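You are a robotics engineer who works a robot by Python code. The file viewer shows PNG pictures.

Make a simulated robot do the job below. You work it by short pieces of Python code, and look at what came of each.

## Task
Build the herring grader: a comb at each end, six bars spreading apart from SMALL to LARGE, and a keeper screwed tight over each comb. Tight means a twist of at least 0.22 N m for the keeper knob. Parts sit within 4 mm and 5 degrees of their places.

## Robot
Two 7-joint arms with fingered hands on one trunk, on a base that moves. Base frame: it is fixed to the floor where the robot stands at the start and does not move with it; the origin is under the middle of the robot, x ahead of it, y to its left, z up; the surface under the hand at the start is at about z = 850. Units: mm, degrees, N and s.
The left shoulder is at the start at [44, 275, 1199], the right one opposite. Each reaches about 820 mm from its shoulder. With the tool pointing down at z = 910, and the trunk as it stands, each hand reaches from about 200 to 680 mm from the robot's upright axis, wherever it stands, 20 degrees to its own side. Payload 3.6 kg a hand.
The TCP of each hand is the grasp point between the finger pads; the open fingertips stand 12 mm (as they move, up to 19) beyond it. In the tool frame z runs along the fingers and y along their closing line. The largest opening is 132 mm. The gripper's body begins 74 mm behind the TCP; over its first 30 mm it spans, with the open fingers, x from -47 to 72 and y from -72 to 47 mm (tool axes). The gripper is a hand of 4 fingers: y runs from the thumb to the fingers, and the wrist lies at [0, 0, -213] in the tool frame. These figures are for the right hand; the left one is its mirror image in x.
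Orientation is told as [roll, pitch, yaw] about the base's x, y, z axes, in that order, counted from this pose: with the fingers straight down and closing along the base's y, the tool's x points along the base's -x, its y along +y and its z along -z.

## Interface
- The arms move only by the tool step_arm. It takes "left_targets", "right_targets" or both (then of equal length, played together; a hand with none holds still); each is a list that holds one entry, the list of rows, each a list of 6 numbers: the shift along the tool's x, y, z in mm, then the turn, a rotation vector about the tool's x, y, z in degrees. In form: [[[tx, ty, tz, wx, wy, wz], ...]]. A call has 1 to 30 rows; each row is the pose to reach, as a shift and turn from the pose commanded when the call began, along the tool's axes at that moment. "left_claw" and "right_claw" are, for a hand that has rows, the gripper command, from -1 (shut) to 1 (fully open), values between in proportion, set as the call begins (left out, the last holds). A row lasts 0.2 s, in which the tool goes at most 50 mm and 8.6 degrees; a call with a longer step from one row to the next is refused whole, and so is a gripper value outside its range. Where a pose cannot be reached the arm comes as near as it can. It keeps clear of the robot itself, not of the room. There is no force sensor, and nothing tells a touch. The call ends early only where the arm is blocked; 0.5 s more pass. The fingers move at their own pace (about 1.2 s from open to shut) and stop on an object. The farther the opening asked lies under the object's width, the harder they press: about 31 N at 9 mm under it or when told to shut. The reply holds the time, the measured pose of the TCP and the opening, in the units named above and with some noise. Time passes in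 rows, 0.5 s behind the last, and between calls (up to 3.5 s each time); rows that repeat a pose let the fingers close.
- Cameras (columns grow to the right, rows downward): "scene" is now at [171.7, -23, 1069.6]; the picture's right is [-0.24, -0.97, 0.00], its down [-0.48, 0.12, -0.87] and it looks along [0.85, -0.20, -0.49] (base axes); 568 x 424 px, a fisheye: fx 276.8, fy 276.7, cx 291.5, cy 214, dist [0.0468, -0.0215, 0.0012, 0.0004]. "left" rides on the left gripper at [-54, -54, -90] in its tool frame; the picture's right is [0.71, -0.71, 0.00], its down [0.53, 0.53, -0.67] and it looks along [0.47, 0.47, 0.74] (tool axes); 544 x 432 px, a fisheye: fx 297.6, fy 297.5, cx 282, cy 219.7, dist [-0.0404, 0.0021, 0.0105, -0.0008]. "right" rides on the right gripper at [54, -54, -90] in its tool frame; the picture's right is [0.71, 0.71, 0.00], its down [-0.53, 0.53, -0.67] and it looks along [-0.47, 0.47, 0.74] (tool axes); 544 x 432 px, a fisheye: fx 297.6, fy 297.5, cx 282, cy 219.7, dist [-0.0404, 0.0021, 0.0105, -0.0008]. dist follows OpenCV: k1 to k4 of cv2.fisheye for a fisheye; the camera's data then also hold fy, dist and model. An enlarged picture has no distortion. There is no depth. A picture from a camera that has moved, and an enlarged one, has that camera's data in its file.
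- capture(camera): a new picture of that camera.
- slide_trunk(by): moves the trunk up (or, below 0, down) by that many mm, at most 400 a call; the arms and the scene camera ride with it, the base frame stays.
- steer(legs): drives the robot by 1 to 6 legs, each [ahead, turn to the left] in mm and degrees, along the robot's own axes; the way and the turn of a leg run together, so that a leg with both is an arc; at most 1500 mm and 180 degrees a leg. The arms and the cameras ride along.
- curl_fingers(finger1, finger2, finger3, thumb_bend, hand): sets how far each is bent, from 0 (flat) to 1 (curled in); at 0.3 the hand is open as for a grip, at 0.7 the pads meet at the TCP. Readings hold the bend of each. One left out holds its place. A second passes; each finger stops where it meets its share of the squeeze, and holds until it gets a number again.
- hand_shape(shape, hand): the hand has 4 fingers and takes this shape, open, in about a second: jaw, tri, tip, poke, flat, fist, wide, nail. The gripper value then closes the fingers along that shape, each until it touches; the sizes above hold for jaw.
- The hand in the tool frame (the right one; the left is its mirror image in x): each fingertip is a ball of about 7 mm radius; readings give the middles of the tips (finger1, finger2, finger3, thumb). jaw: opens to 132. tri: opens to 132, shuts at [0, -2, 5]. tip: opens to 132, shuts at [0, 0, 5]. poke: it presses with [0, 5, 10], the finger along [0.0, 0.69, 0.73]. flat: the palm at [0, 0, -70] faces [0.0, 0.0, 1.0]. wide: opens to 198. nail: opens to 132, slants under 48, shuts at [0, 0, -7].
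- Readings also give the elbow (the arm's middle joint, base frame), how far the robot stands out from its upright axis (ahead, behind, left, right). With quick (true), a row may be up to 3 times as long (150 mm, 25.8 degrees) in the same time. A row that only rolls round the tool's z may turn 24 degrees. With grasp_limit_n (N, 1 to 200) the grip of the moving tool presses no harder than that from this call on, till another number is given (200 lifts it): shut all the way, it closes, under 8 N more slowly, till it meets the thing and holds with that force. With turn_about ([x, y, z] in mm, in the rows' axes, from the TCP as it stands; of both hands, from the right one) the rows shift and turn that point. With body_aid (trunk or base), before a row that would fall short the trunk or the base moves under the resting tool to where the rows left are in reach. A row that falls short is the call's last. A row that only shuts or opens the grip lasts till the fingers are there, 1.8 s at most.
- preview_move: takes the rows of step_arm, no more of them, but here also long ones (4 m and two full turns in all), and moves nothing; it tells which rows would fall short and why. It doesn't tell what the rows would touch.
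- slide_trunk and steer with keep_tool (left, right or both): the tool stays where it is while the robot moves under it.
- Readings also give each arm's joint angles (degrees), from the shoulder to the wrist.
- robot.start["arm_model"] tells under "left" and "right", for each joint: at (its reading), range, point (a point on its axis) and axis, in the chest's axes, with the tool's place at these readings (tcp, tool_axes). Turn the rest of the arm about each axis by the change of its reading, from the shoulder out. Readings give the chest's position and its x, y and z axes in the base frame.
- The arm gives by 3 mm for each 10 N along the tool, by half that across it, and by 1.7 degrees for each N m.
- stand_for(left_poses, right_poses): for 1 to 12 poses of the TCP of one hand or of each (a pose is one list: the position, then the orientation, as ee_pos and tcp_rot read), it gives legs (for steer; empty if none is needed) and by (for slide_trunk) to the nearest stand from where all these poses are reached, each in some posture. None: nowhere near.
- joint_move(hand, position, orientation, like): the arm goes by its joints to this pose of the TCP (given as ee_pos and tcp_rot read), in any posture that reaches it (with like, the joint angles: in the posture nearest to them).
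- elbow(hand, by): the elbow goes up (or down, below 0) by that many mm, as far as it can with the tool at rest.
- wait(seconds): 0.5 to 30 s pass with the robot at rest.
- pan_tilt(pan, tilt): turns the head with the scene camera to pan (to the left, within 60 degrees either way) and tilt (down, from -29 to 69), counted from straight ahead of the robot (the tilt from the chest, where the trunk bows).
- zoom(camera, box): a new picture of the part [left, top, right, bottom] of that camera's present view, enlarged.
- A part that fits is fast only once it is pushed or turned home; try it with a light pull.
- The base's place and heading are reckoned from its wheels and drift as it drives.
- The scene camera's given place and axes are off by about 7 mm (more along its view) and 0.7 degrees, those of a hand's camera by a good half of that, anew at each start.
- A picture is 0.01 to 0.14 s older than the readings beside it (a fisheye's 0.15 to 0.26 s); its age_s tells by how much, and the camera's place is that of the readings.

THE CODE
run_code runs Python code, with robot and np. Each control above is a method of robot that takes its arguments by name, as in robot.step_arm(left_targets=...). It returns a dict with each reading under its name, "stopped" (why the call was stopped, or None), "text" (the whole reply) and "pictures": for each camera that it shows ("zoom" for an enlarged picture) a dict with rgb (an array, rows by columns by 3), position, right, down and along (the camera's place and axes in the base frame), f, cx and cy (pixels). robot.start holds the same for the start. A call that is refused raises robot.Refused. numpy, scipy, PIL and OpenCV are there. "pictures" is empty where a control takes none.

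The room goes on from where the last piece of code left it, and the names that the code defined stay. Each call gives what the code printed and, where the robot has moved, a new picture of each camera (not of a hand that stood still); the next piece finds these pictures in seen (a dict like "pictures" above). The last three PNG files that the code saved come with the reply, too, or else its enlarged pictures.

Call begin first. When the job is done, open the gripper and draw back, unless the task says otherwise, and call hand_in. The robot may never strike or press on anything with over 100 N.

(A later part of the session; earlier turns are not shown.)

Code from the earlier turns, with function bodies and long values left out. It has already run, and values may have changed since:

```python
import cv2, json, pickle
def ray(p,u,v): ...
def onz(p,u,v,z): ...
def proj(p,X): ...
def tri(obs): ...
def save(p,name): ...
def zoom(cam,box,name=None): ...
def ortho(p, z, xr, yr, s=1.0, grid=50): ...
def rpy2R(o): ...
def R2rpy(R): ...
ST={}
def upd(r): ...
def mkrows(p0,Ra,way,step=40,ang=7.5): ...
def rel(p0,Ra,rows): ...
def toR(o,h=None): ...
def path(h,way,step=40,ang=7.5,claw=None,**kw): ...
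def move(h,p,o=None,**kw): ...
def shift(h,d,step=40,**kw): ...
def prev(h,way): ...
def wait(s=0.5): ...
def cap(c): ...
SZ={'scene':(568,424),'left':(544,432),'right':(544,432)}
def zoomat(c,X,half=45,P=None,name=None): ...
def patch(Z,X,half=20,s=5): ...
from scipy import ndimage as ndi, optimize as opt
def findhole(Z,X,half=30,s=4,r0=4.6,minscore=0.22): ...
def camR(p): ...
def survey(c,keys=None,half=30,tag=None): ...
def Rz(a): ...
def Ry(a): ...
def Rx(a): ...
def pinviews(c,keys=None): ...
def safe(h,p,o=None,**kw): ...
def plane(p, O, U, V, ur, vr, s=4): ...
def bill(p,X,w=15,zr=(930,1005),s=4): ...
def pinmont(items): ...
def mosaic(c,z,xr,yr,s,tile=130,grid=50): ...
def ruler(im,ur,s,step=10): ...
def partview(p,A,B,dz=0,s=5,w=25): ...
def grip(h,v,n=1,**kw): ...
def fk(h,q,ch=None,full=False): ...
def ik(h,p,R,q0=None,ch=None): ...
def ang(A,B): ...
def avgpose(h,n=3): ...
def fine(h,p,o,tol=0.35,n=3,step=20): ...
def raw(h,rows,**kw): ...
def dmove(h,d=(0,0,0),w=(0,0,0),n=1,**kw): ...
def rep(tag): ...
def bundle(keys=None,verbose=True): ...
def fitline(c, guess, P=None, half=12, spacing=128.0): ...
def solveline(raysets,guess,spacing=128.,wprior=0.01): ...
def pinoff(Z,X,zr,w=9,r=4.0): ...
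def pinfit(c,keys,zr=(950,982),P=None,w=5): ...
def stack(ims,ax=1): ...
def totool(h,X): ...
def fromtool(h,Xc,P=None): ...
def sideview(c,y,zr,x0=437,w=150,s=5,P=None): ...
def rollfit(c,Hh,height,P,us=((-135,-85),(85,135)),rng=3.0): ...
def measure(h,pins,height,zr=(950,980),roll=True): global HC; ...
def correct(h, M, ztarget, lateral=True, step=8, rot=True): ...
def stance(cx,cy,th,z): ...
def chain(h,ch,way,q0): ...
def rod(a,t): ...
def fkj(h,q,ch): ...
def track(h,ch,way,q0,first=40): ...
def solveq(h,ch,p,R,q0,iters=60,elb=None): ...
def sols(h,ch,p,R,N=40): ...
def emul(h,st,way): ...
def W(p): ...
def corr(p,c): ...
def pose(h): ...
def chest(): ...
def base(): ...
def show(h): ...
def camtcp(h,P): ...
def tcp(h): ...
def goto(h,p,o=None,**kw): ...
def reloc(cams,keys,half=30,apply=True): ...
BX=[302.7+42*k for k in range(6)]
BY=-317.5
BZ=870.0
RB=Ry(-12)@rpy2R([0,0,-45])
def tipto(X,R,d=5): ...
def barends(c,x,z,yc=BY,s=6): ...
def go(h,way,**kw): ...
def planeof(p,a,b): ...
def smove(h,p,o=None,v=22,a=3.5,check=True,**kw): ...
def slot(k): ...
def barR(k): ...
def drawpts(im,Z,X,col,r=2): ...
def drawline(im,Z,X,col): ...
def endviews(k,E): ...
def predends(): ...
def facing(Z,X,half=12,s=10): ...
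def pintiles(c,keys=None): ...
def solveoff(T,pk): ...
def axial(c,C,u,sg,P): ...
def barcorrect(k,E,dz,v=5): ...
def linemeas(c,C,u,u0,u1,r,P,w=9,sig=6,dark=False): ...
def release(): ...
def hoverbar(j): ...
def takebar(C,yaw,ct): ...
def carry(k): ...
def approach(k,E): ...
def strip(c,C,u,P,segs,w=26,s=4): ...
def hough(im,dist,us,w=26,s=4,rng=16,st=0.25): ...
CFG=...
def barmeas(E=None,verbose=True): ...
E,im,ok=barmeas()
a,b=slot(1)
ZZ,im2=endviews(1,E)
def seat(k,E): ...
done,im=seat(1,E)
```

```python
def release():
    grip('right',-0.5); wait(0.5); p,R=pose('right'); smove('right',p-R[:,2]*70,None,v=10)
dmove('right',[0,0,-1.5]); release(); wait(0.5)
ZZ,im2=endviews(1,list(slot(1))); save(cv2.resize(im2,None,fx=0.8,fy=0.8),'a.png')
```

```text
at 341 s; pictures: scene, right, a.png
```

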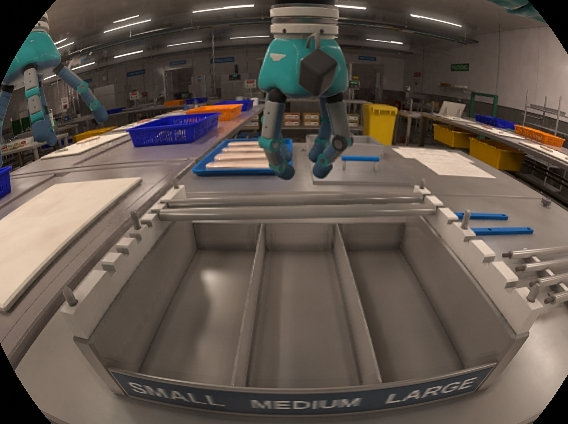

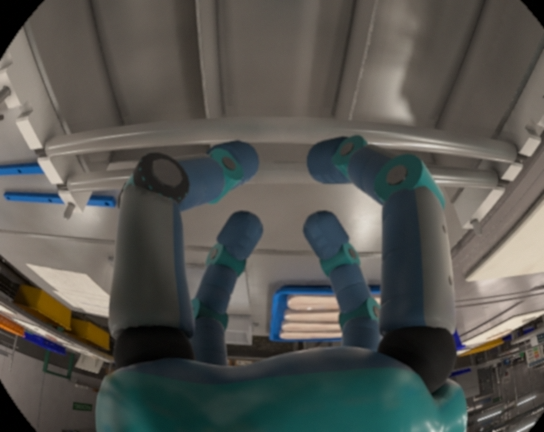

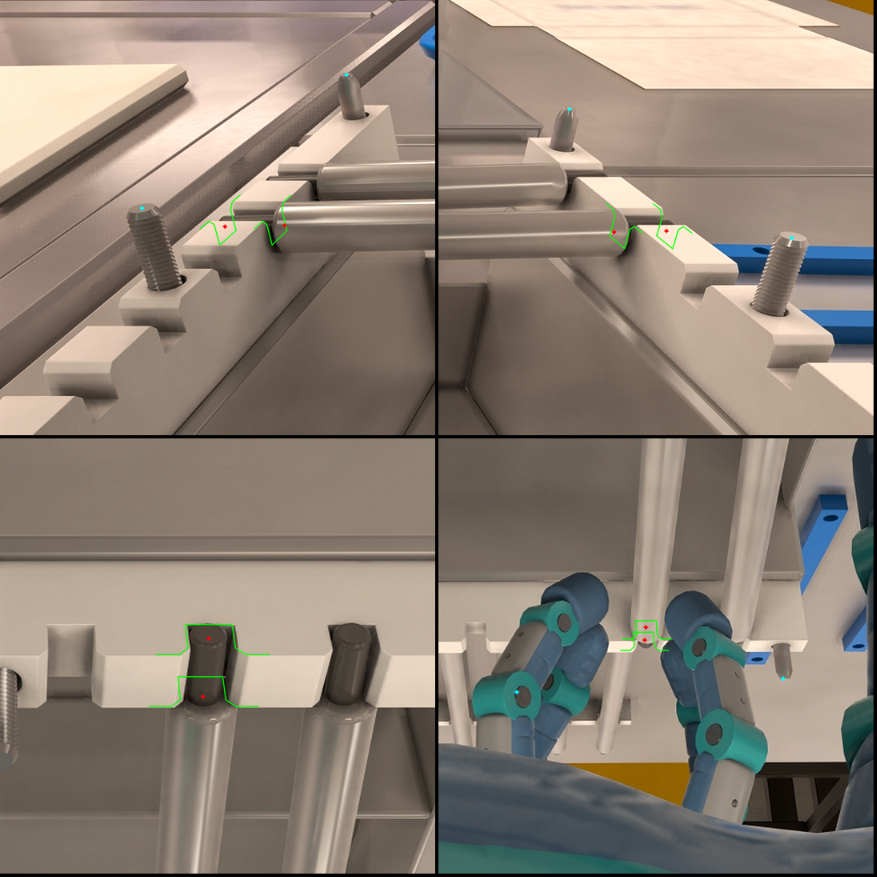

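```python
def takebar(C,yaw,ct):
    Rg=Rz(yaw)@RB; tgt=tipto(C+[0,0,0.8],Rg); p=pose('right')[0]; off=(p-ct)*[1,1,0.5]
    smove('right',tgt+off+[0,0,25],Rg,v=12); wait(0.5)
    e=tgt-tcp('right')[0]; e[:2]*=0.5; dmove('right',e,n=6); wait(0.5); print('at',tcp('right')[0]-tgt)
    grip('right',-0.72,grasp_limit_n=10); wait(1.0); print(ST['right_gripper_width'],ST['right_fingertips'])
    dmove('right',[0,0,20],n=8); wait(0.7); print(ST['right_gripper_width'],ST['right_fingertips'])
    rad=[np.hypot(*t[:2]) for t in ST['right_fingertips']]
    return min(rad)>14 and ST['right_gripper_width']>21.5
def carry(k):
    a,b=slot(k); mid=(a+b)/2; p=pose('right')[0]
    smove('right',[max(p[0],340),-318,1040],RB,v=16)
    smove('right',[max(mid[0]-20,420),-100,1040],barR(k))
    smove('right',tipto(mid+[0,0,69],barR(k)),barR(k))
    smove('right',tipto(mid+[0,0,50],barR(k)),barR(k),v=8); wait(0.7); print(ST['right_gripper_width'],ST['right_fingertips'])
    E,im,ok=barmeas(); print(E[0]-a,E[1]-b); return E,im,ok
def dobar(k):
    global E
    C,yaw,ct,im,ok=hoverbar(k); save(im,'a.png')
    if not ok: print('hover unsure'); return
    if not takebar(C,yaw,ct): print('grip unsure'); return
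    E,im,ok=carry(k); save(im,'a.png')
    if not ok: return
    done,im=seat(k,E); save(im,'a.png'); print('seated',done)
dobar(2)
```

```text
x offs [-0.36  2.49] ends [-198.   200.1] centre [ 387.77 -316.41  870.  ] yaw -0.54 camtcp-reading [ 1.   -0.74  2.33]
at [-0.85  0.03 -1.23]
23.1 [[17.1, 0.3, 5.1], [-0.1, 17.6, 3.8], [-16.4, -0.4, 4.6], [-0.2, -15.3, 5.3]]
23.1 [[15.7, -0.7, 5.0], [0.6, 17.9, 4.3], [-16.4, -0.4, 4.6], [-0.2, -15.3, 5.3]]
22.8 [[15.8, 0.6, 3.8], [0.1, 17.5, 4.8], [-17.2, -0.2, 3.9], [-0.2, -15.3, 5.3]]
{'scene': [1.0, 1.25, 2.25], 'left': [1.0, 0.75, 1.5], 'right': [0.88, 0.0, 0.75]} res [-0.13 -0.23 -0.1  -0.11 -0.13  0.75] ends [-199.7  198.3] OK
[ 3.35 -1.12 52.21] [ 1.08 -1.21 52.44]
move [ -2.21   1.18 -36.32] turn [-0.03 -0.   -0.34]
{'scene': [1.0, -1.0, 1.0], 'left': [1.0, -0.5, -0.5], 'right': [0.94, -0.5, 2.0]} res [-0.    0.24 -0.    0.07  0.29 -0.46] ends [-199.  193.] UNSURE
[-0.46  0.03 15.11] [-0.51 -0.03 17.63]
seated False
at 372 s; pictures: scene, right, a.png
```

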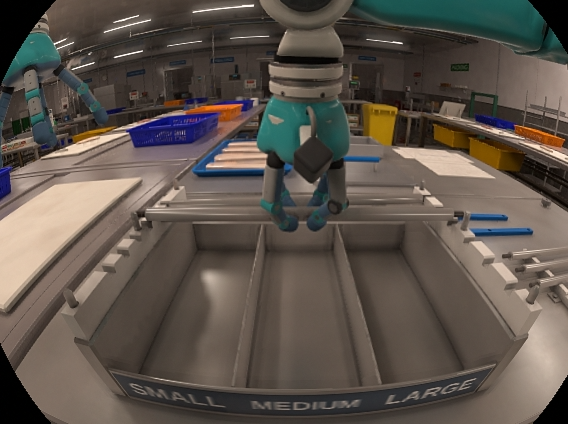

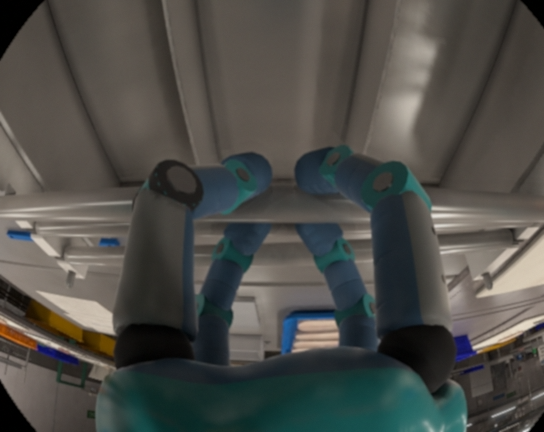

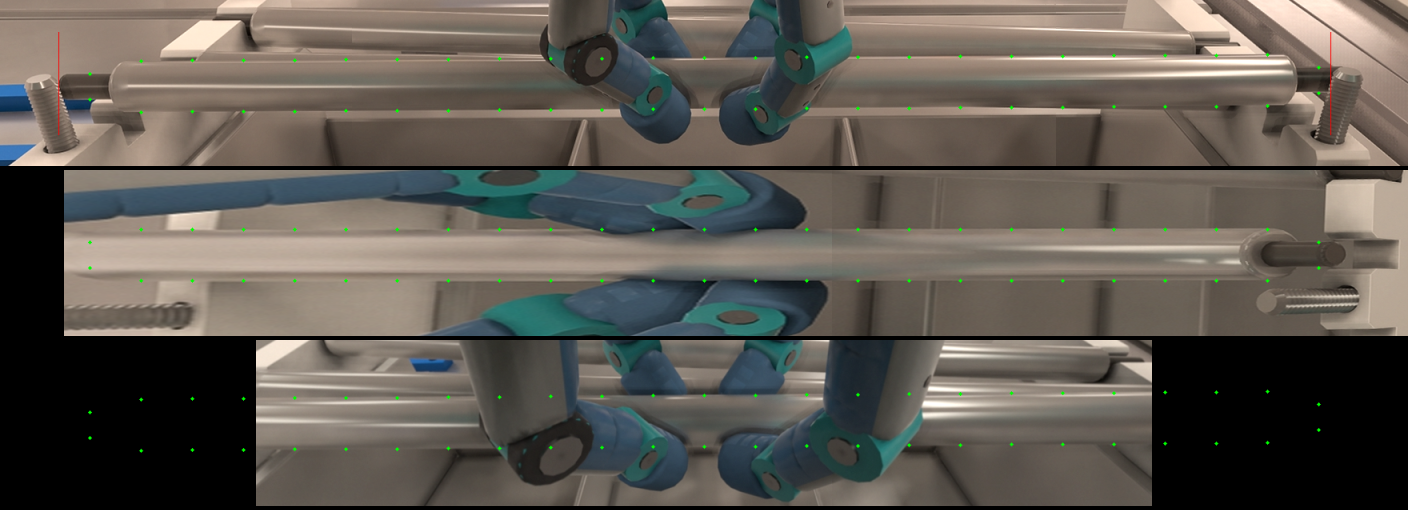

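```python
dmove('right',[0.5,0,-3]); dmove('right',[0,0,-12.5],n=6); wait(0.5); show('right')
ZZ,im2=endviews(2,list(slot(2))); save(cv2.resize(im2,None,fx=0.8,fy=0.8),'a.png')
```

```text
right [452.6 244.9 968.2] [  8.3  -8.5 -44.8] w 23.1 bend [0.65, 0.64, 0.64, 0.64] q [ 84.  25. -77.  93.  73. -84.  40.] elb [ 356.  -40. 1205.] t 374.6
at 375 s; pictures: scene, right, a.png
```

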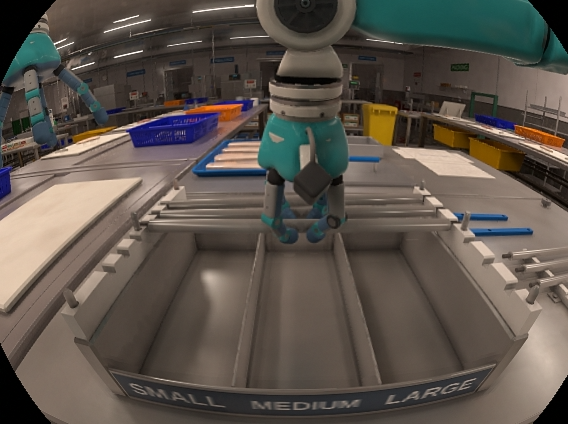

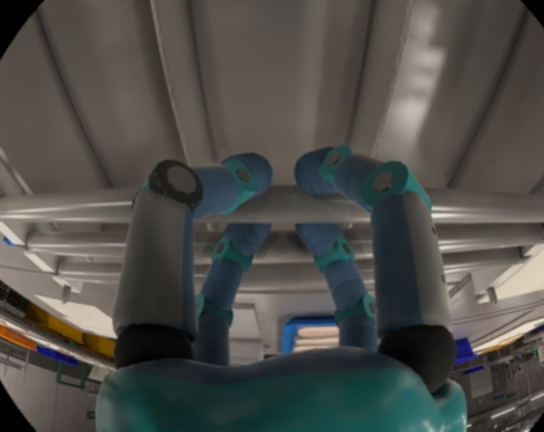

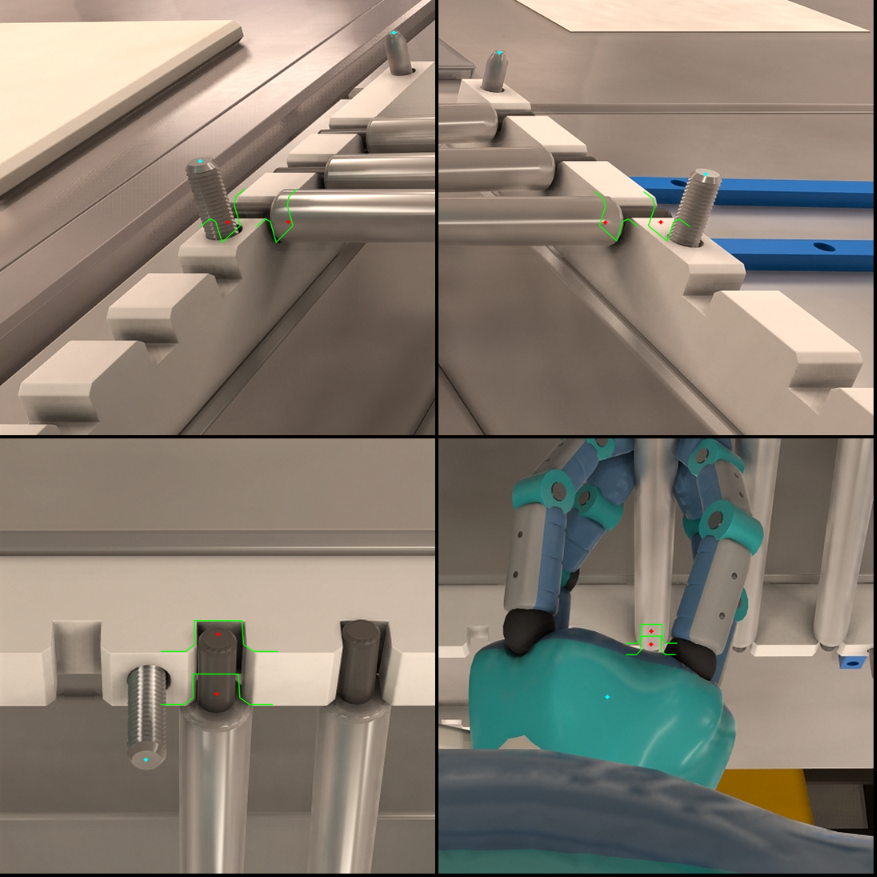

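```python
dmove('right',[0,0,-1.0]); release(); wait(0.5)
ZZ,im2=endviews(2,list(slot(2))); save(cv2.resize(im2[:548],None,fx=0.8,fy=0.8),'b.png')
dobar(3)
```

```text
x offs [-1.36  1.79] ends [-198.2  197.7] centre [ 428.91 -317.78  870.  ] yaw -0.59 camtcp-reading [ 0.91 -0.02  1.55]
at [-0.94  0.07 -0.93]
26.2 [[16.6, 0.2, 4.7], [0.2, 17.9, 4.1], [-17.7, 0.0, 3.7], [-0.2, -16.6, 3.5]]
24.9 [[15.9, -0.1, 3.6], [0.2, 17.9, 4.1], [-18.6, -0.4, 4.5], [0.3, -15.8, 3.4]]
25.2 [[15.9, -0.1, 3.6], [0.2, 17.9, 4.1], [-17.3, 0.4, 4.3], [0.3, -15.8, 3.4]]
{'scene': [1.0, -3.75, 4.0], 'left': [1.0, 2.0, -0.25], 'right': [0.87, -3.0, 2.0]} res [ 0.02 -0.26  0.01 -0.1  -0.32  0.46] ends [-199.8  197.9] OK
[ 1.74 -0.5  47.39] [ 0.4  -0.61 55.26]
move [ -1.07   0.66 -35.35] turn [-1.19  0.02 -0.2 ]
{'scene': [1.0, -0.75, 1.5], 'left': [1.0, 0.5, -1.25], 'right': [0.78, -1.0, 1.75]} res [-0.15  0.18 -0.05  0.04  0.37 -0.06] ends [-198.3  198.9] OK
[ 0.33  0.34 14.78] [-1.03  0.3  18.53]
right [416.2 243.1 970.5] [  7.7  -9.2 -46.5] w 25.0 bend [0.65, 0.64, 0.64, 0.63] q [ 83.  24. -77. 100.  72. -88.  48.] elb [ 351.  -36. 1202.] t 413.3
seated True
at 413 s; pictures: scene, right, b.png, a.png
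```

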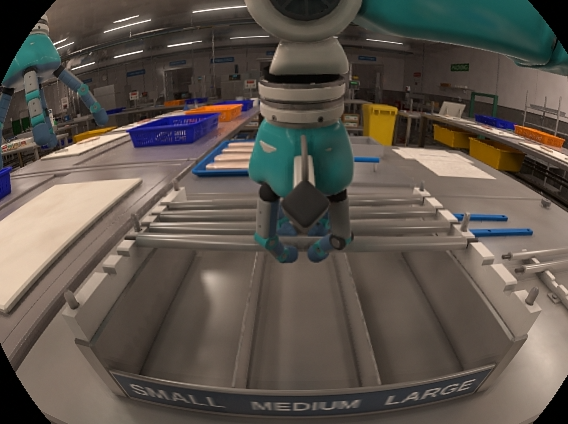

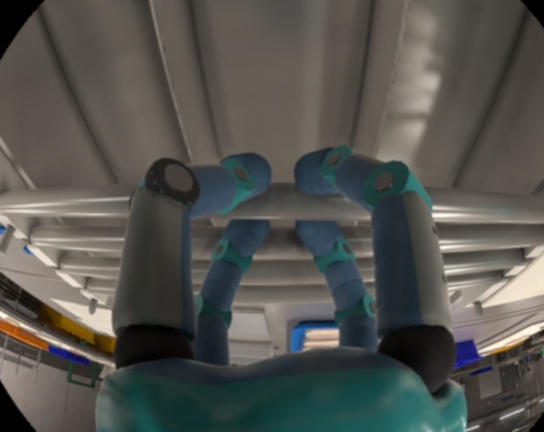

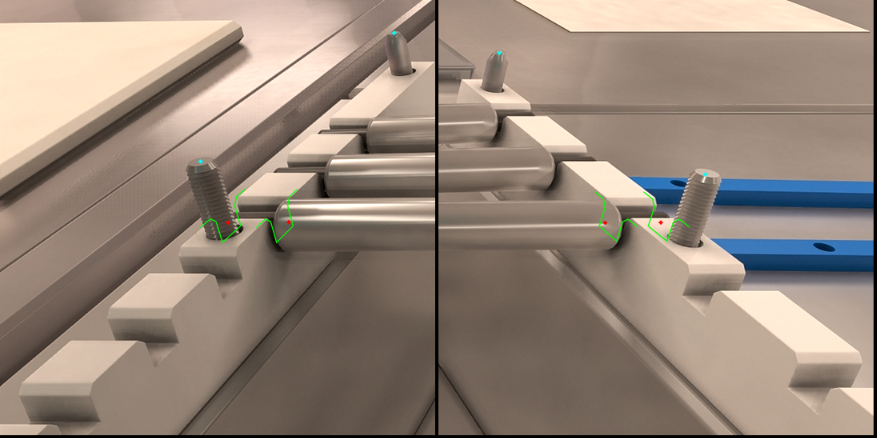

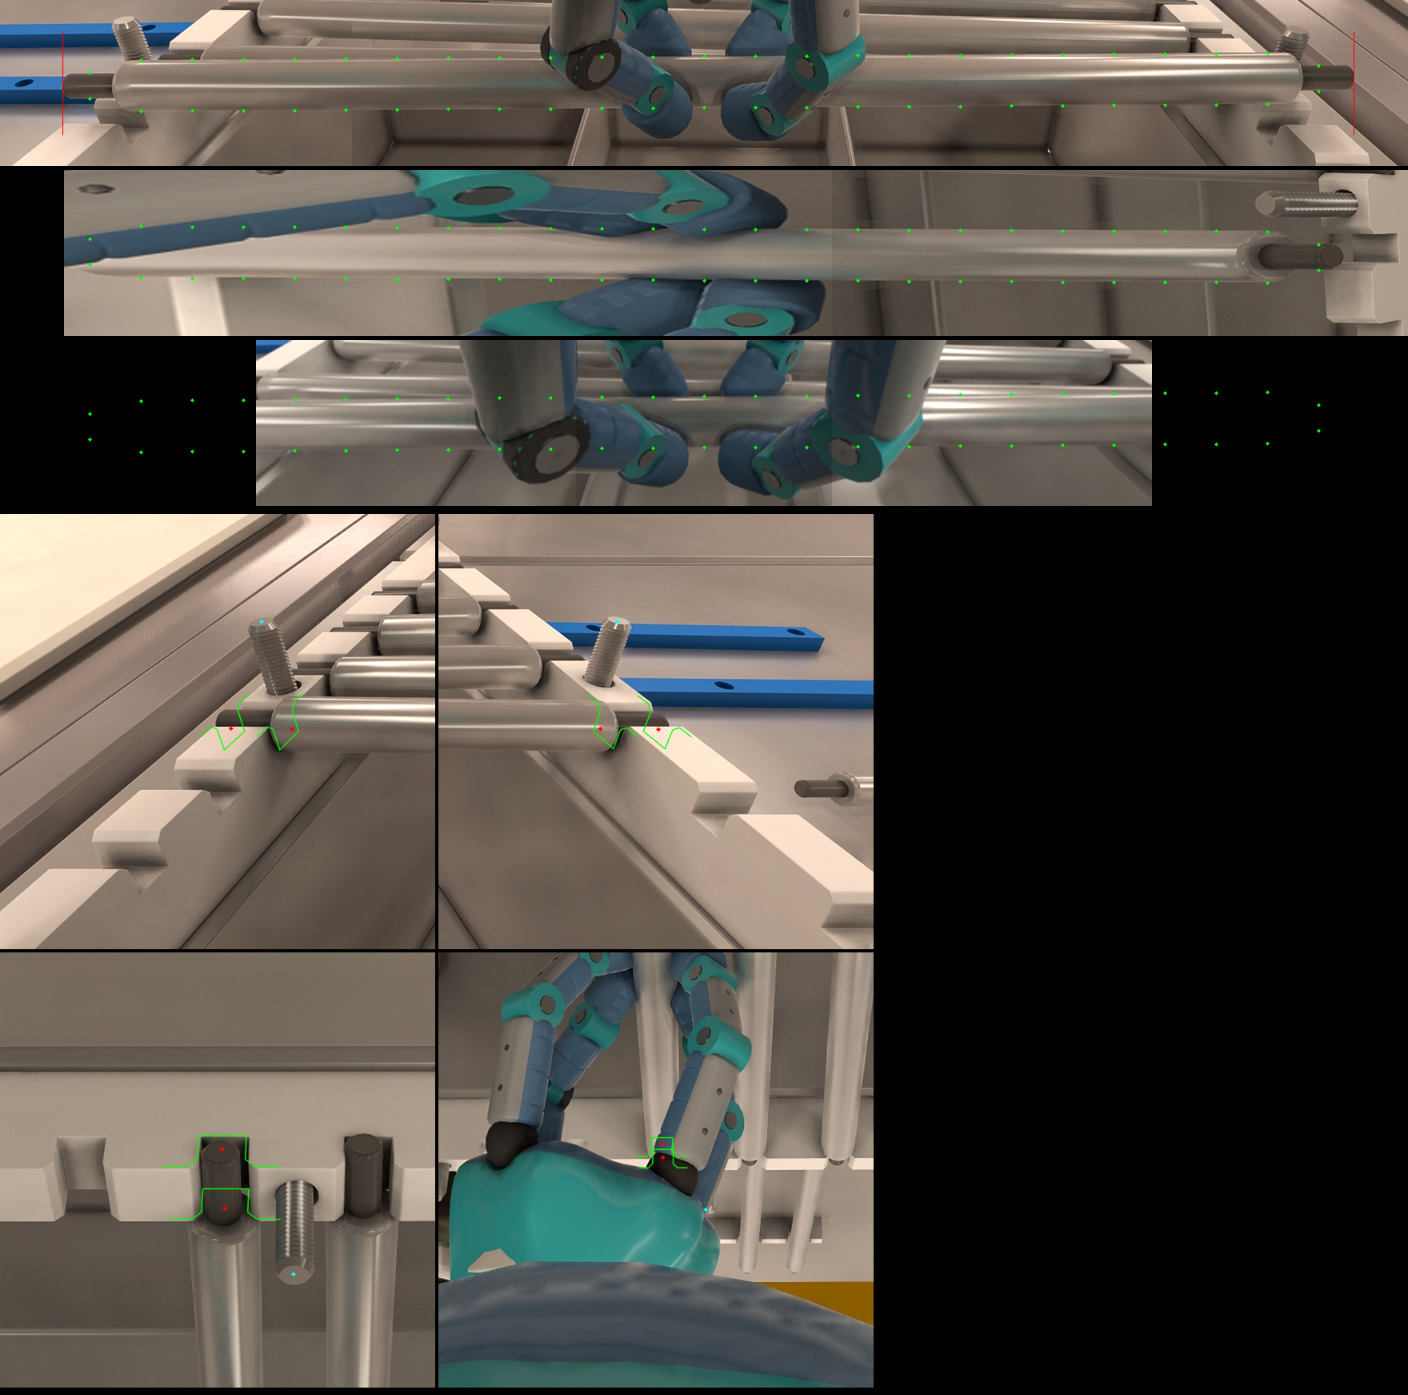

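```python
dmove('right',[0,0,-1.0]); release(); wait(0.5)
ZZ,im2=endviews(3,list(slot(3))); save(cv2.resize(im2[:548],None,fx=0.8,fy=0.8),'b.png')
dobar(4)
```

```text
x offs [2.67 2.09] ends [-199.3  196.5] centre [ 473.08 -318.88  870.  ] yaw 0.11 camtcp-reading [ 0.09 -1.62  0.17]
at [-0.47  0.86  0.5 ]
25.4 [[16.8, -0.4, 4.2], [0.3, 16.8, 2.8], [-16.6, -0.1, 3.7], [0.3, -17.0, 4.0]]
25.4 [[16.8, -0.4, 4.2], [0.3, 16.8, 2.8], [-16.6, -0.1, 3.7], [0.3, -17.0, 4.0]]
24.3 [[16.0, 0.3, 4.4], [-0.7, 16.3, 4.2], [-16.0, -0.8, 4.3], [-0.8, -16.5, 4.0]]
{'scene': [1.0, -3.25, 0.75], 'left': [1.0, 4.25, -1.0], 'right': [1.0, -2.0, 0.75]} res [-0.07  0.09 -0.04  0.03  0.19 -0.04] ends [-198.9  199.3] OK
[ 1.8   0.05 46.38] [ 0.97 -0.37 50.97]
move [ -1.38   0.24 -32.67] turn [-0.69  0.03 -0.12]
{'scene': [0.93, 6.75, 0.5], 'left': [1.0, 1.25, -0.75], 'right': [0.97, 9.75, 1.0]} res [ 0.7  -0.14  0.19 -0.02 -0.89 -1.  ] ends [-213.4  199.2] UNSURE
[ 2.96  0.16 22.95] [-0.64 -0.16 16.83]
seated False
at 445 s; pictures: scene, right, b.png, a.png
```

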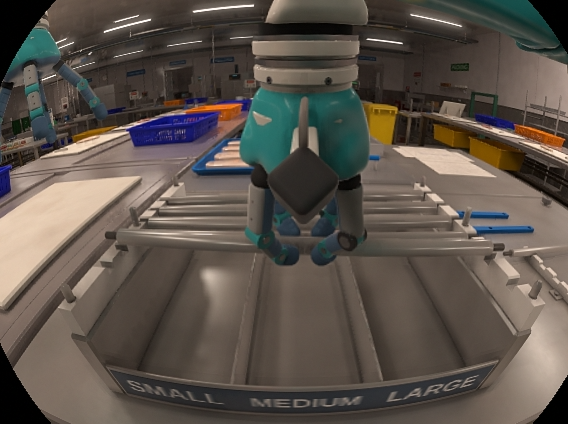

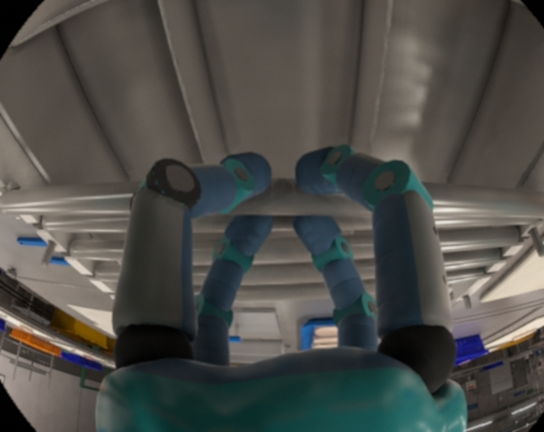

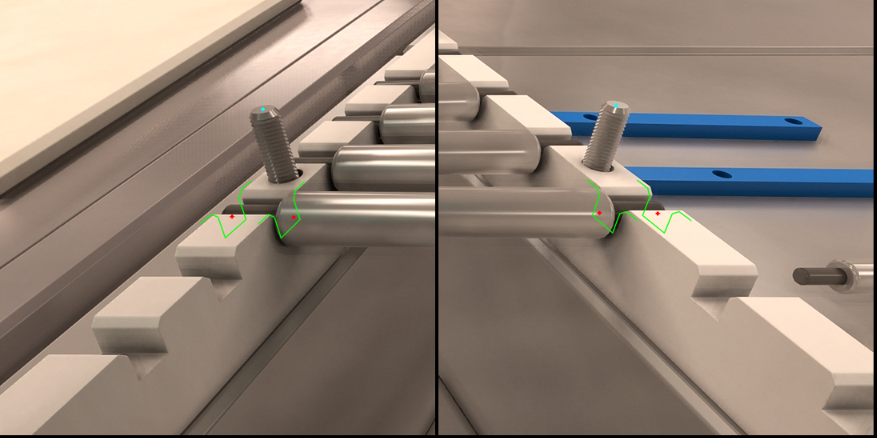

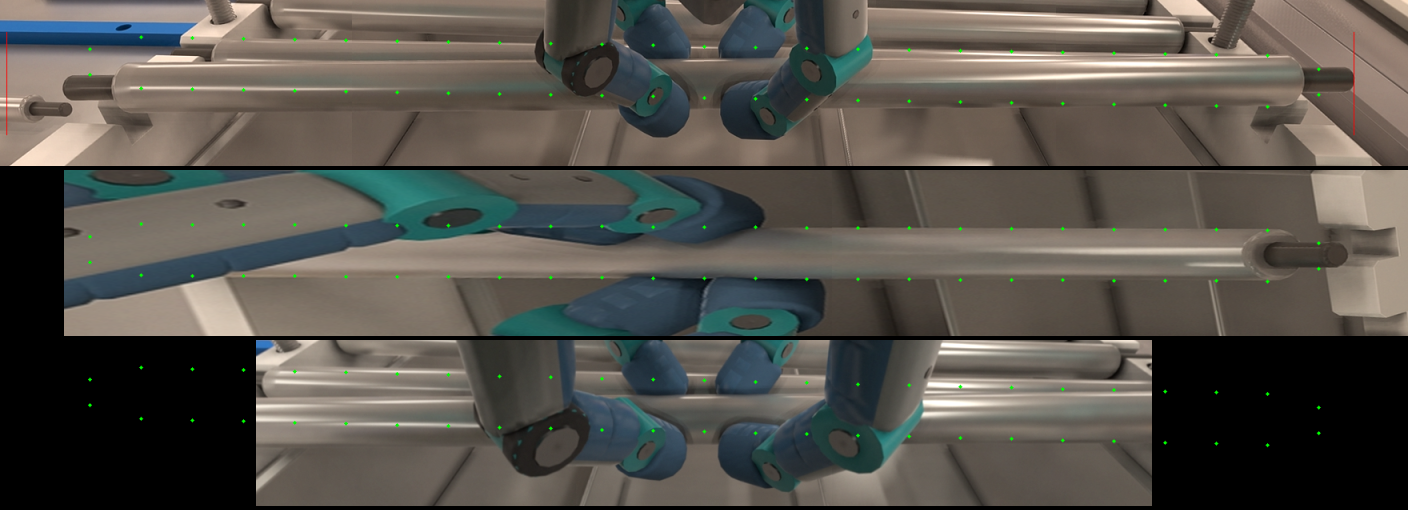

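```python
_hough=hough; RNG=[16]
def hough(im,dist,us): return _hough(im,dist,us,rng=RNG[0])
def seat(k,E,skip=False):
    a,b=slot(k)
    for it in range(3):
        if not(skip and it==0): E=barcorrect(k,E,16)
        RNG[0]=4.5; E,im,ok=barmeas(E); RNG[0]=16; print(E[0]-a,E[1]-b)
        if not ok: return False,im
        err=(E[0]-a+E[1]-b)/2; dif=((E[0]-a)-(E[1]-b))/2
        if np.abs(err[:2]).max()<2.5 and abs(dif[0])<1.6 and abs(dif[2])<2: break
    else: return False,im
    dmove('right',[-err[0],-err[1],-3]); dmove('right',[0,0,-err[2]+3+1.0],n=6); wait(0.5); show('right')
    ZZ,im2=endviews(k,[a,b]); return True,stack([im,cv2.resize(im2,None,fx=0.8,fy=0.8)],0)
a,b=slot(4); done,im=seat(4,[a+[0,0,16],b+[0,0,16]],skip=True); print(done); save(im,'a.png')
```

```text
{'scene': [1.0, -1.25, 1.0], 'left': [1.0, 1.25, -0.75], 'right': [0.99, 0.0, 2.25]} res [ 0.1   0.25  0.03  0.04  0.16 -0.62] ends [-198.9  198.9] OK
[ 0.95  0.2  14.03] [-0.4  -0.19 17.73]
right [380.2 242.2 973.4] [  7.9  -8.8 -48.9] w 24.6 bend [0.65, 0.65, 0.65, 0.63] q [ 83.  24. -76. 107.  73. -91.  57.] elb [ 356.  -44. 1195.] t 448.3
True
at 448 s; pictures: scene, right, a.png
```

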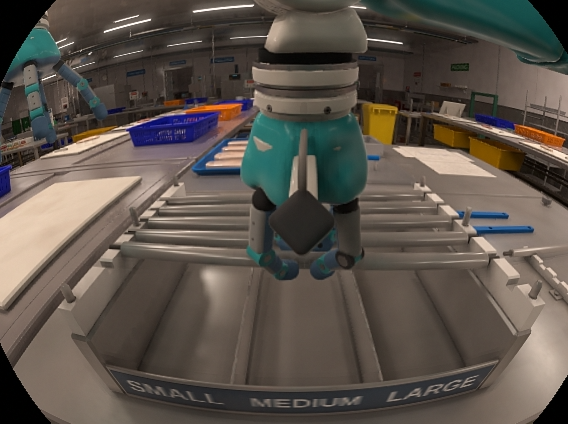

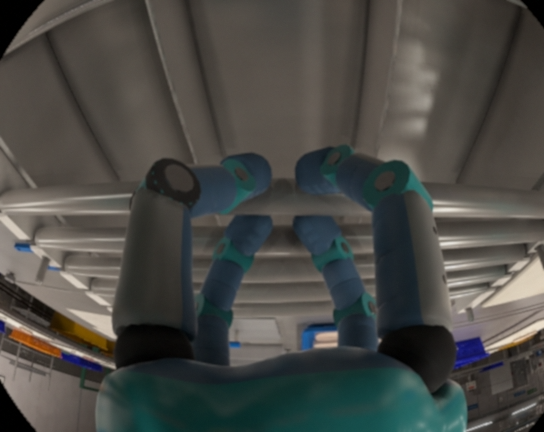

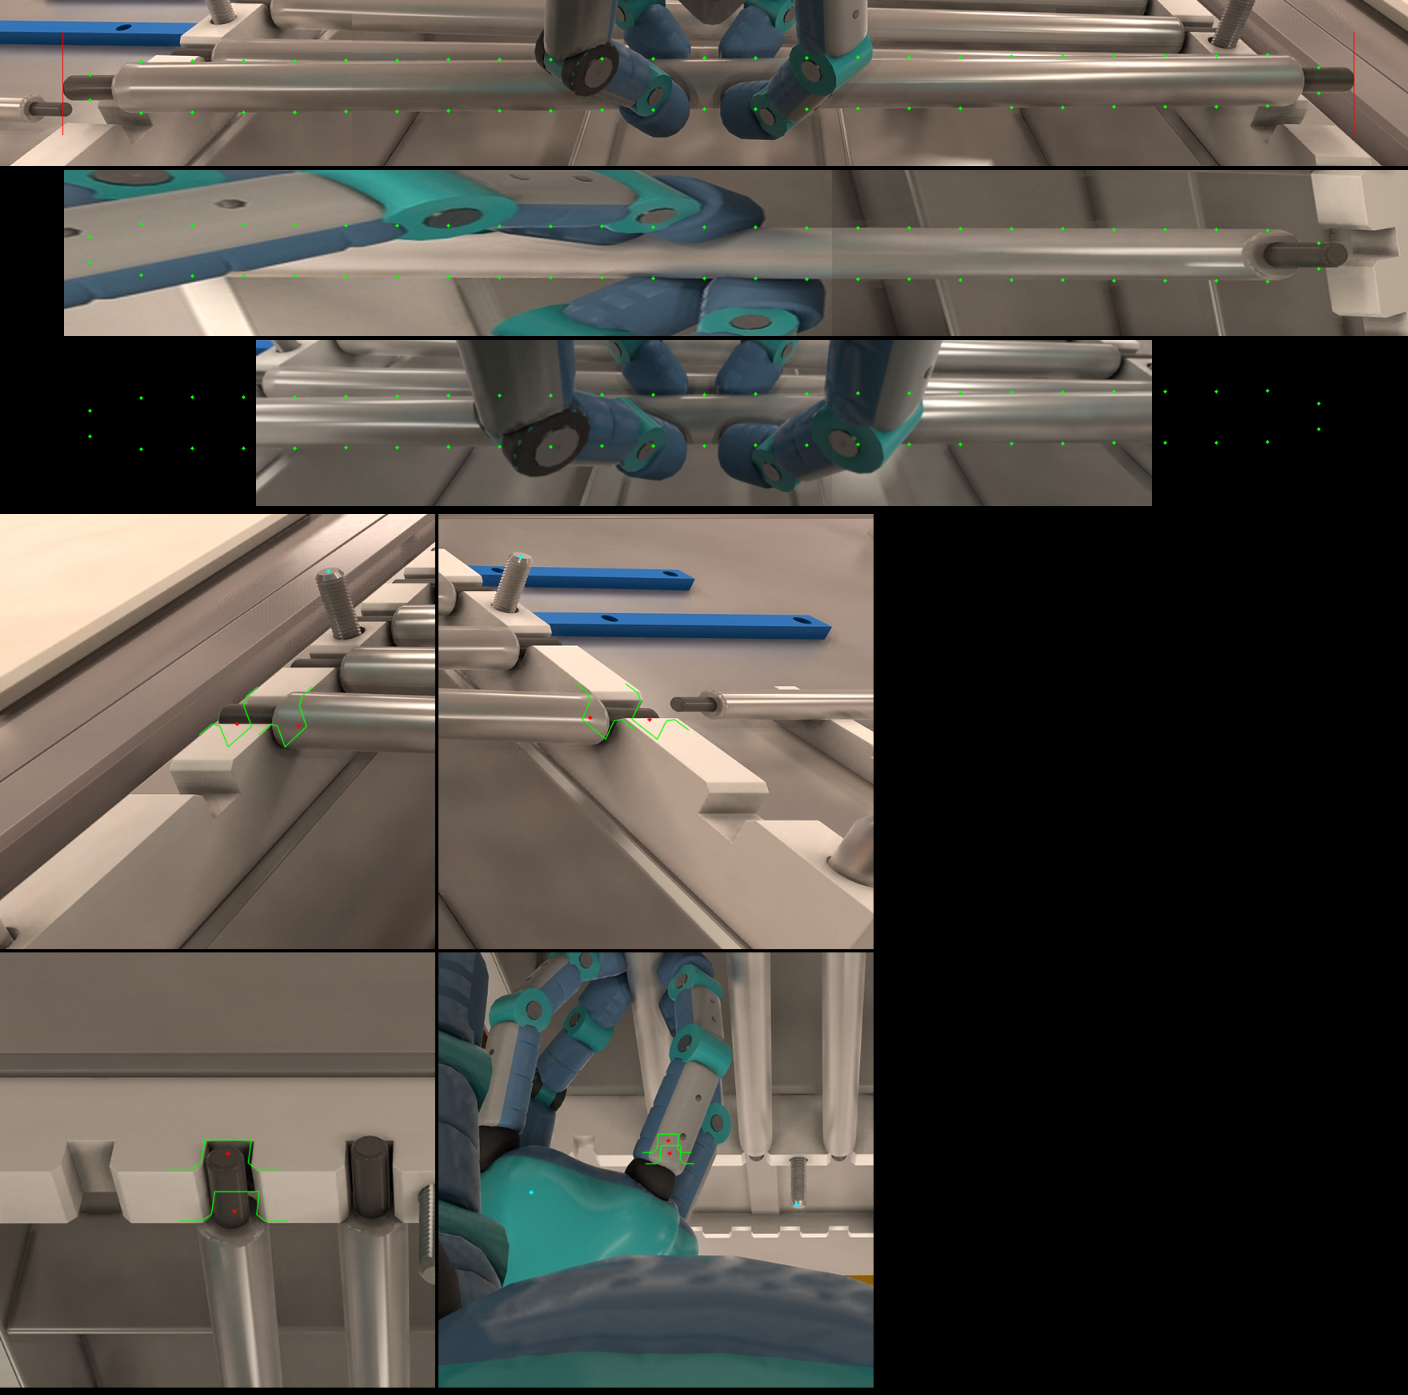

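```python
dmove('right',[0,0,-1.0]); release(); wait(0.5)
ZZ,im2=endviews(4,list(slot(4))); save(cv2.resize(im2,None,fx=0.6,fy=0.6),'b.png')
dobar(5)
```

```text
x offs [ 0.36 -2.22] ends [-193.1  197.6] centre [ 511.77 -315.25  870.  ] yaw 0.48 camtcp-reading [ 1.58  1.02 -0.46]
hover unsure
at 460 s; pictures: scene, right, b.png, a.png
```

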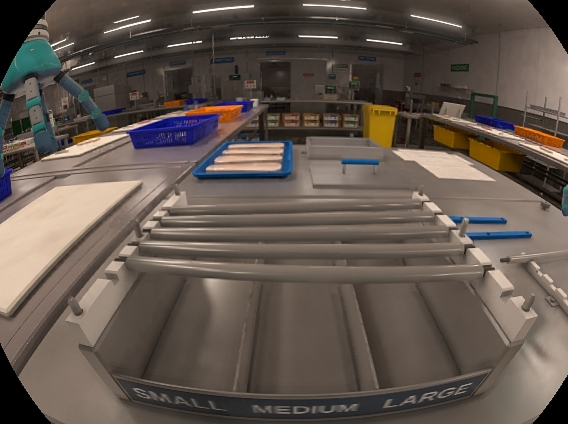

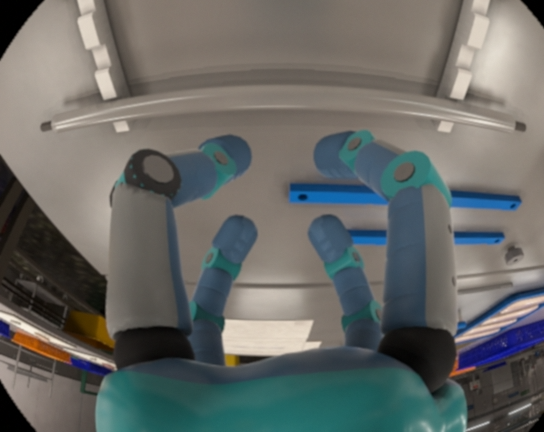

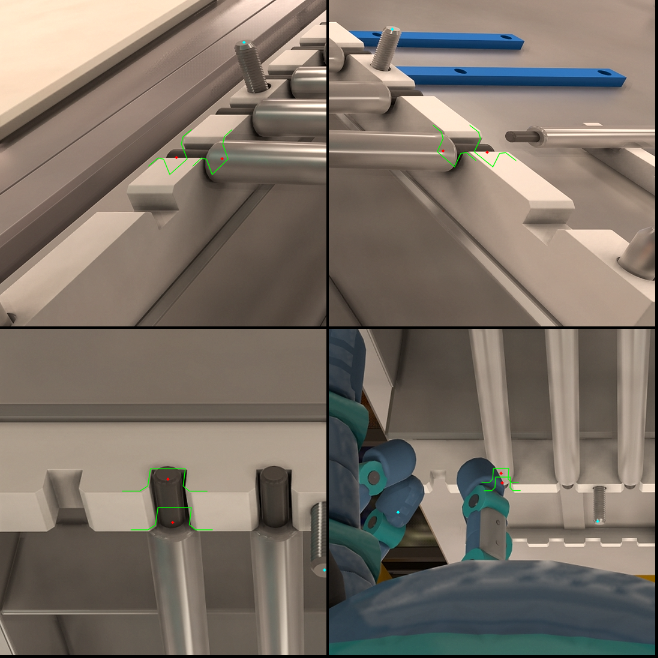

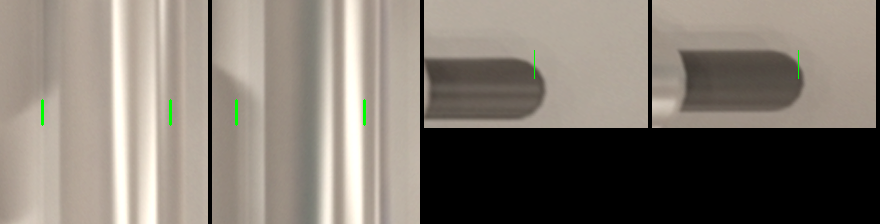

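```python
dmove('right',[0,0,4]); wait(0.7); P=corr(cap('right'),'right'); ct=camtcp('right',P); print(ct,pose('right')[0])
C=np.array([BX[5]+2,BY,BZ]); u=np.array([0,1.,0]); ims=[];es=[]
for sg in(-1,1): e,im=axial('right',C,u,sg,P); es.append(e); ims.append(im)
print(es); save(stack([stack(ims),barends('right',C[0],BZ)],0),'a.png')
```

```text
[ 512.61 -318.93  964.74] [ 511.93 -318.05  962.9 ]
[np.float64(-200.35241966934282), np.float64(198.4004682643921)]
at 461 s; pictures: scene, right, a.png
```

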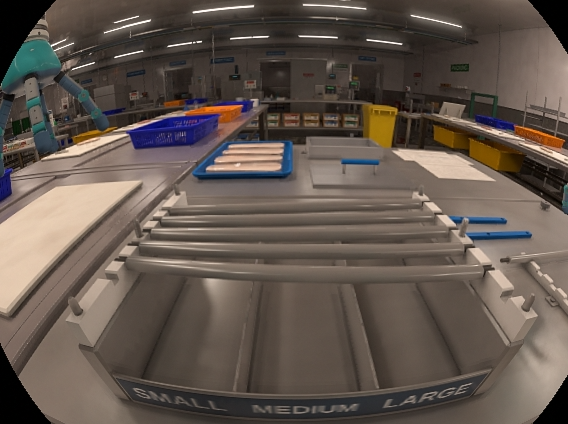

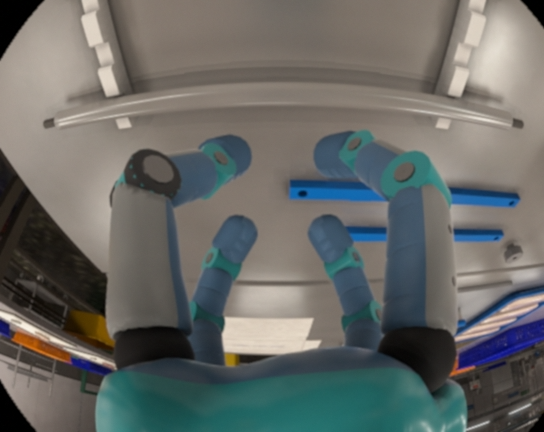

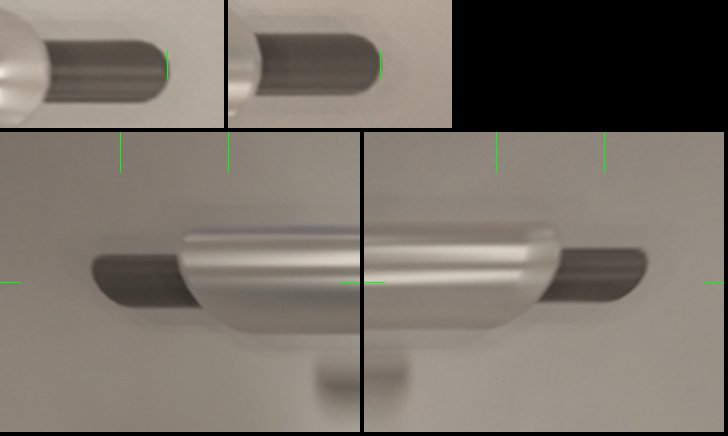

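```python
if takebar(np.array([515.3,-318.5,BZ]),0.1,ct):
    E,im,ok=carry(5); save(im,'a.png')
    if ok:
        done,im=seat(5,E); save(im,'a.png'); print('seated',done)
```

```text
at [-0.52  1.02 -0.73]
28.9 [[18.1, -0.6, 4.6], [-0.4, 16.7, 2.2], [-15.4, 0.1, 3.8], [0.6, -18.7, 4.5]]
28.9 [[18.1, -0.6, 4.6], [-0.4, 16.7, 2.2], [-15.4, 0.1, 3.8], [0.6, -18.7, 4.5]]
29.0 [[18.1, -0.6, 4.6], [0.3, 14.9, 3.9], [-16.0, 0.1, 3.4], [0.6, -18.7, 4.5]]
{'scene': [1.0, -1.75, 2.0], 'left': [1.0, 0.75, 0.0], 'right': [1.0, -2.75, 1.5]} res [-0.19 -0.02  0.04  0.    0.18  0.36] ends [-200.2  198.5] OK
[-1.   -1.75 51.16] [ 0.72 -3.08 53.55]
move [  0.14   2.44 -36.36] turn [-0.36  0.03  0.27]
{'scene': [1.0, -0.5, 0.5], 'left': [1.0, 1.75, -0.75], 'right': [1.0, 1.0, 2.5]} res [ 0.18  0.36  0.    0.01  0.18 -0.88] ends [-198.1  200.2] OK
[-1.41  1.74 16.94] [ 0.93  0.36 16.35]
right [346.9 243.2 968.8] [  8.1  -8.7 -49.9] w 28.9 bend [0.64, 0.66, 0.66, 0.61] q [ 80.  23. -77. 113.  70. -92.  64.] elb [ 351.  -36. 1197.] t 486.0
seated True
at 486 s; pictures: scene, right, a.png
```

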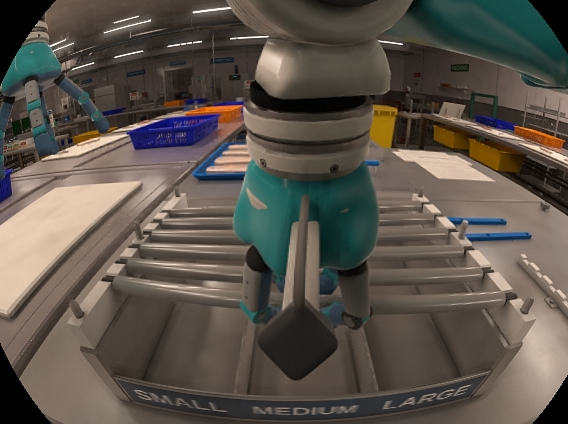

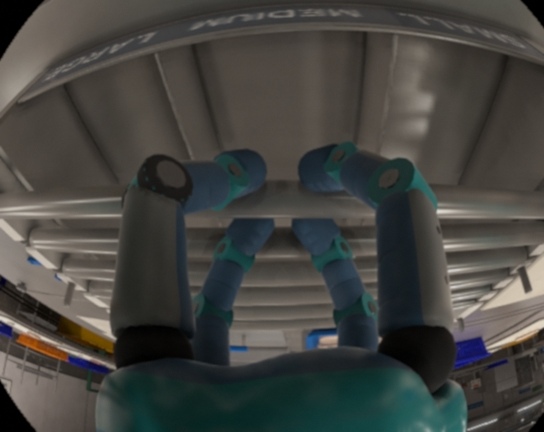

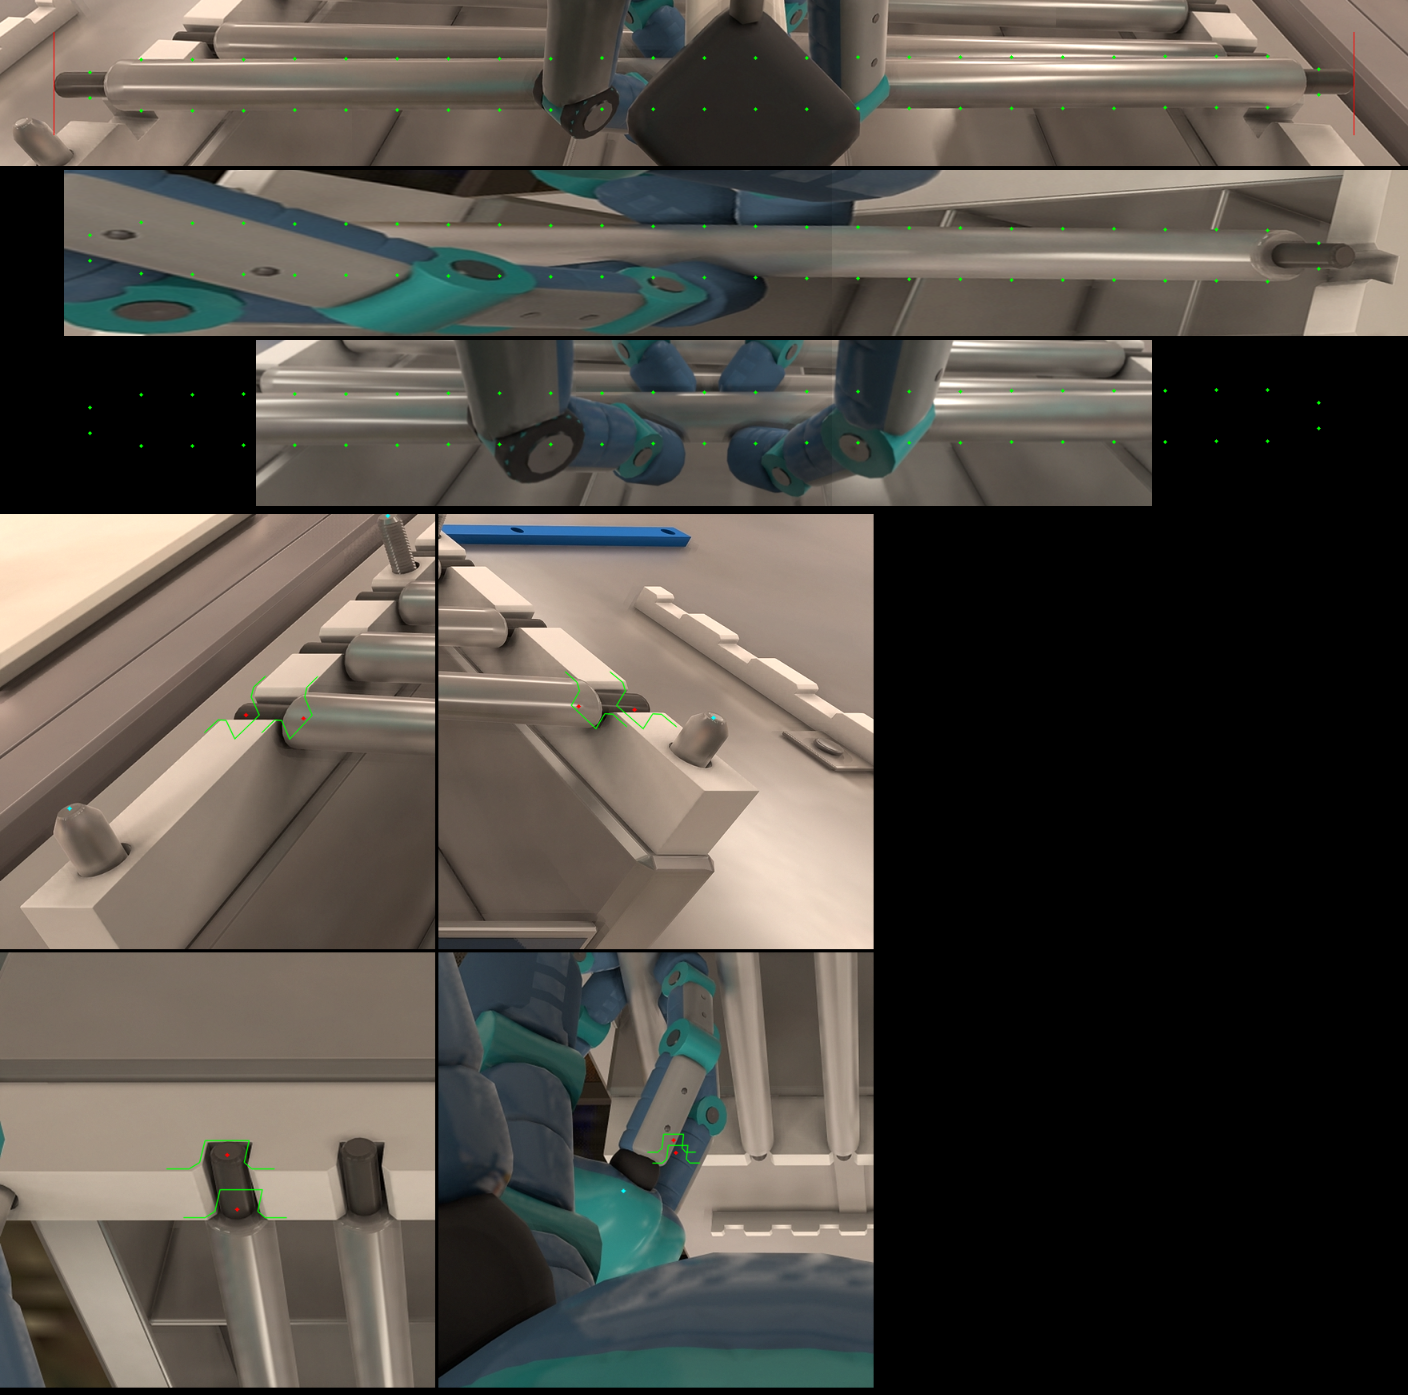

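```python
dmove('right',[0,0,-0.7]); grip('right',-0.48); wait(0.5); p,R=pose('right'); smove('right',p+[-5,0,70],None,v=10)
smove('right',[437,100,1075],[0,0,-45],right_claw=1.0)
smove('right',[437,0,1075],[0,0,45]); wait(0.7); show('right')
save(stack([sideview('left',440.5,(930,1000),s=5),sideview('right',44.5,(930,1000),s=5)],0),'a.png')
```

```text
right [ 435.8    1.3 1075.9] [ 0.2  0.4 45.1] w 131.7 bend [0.3, 0.3, 0.3, 0.3] q [ 73.  62. -56. 108.  93. -99. -74.] elb [ 273. -231. 1248.] t 498.2
at 498 s; pictures: scene, right, a.png
```

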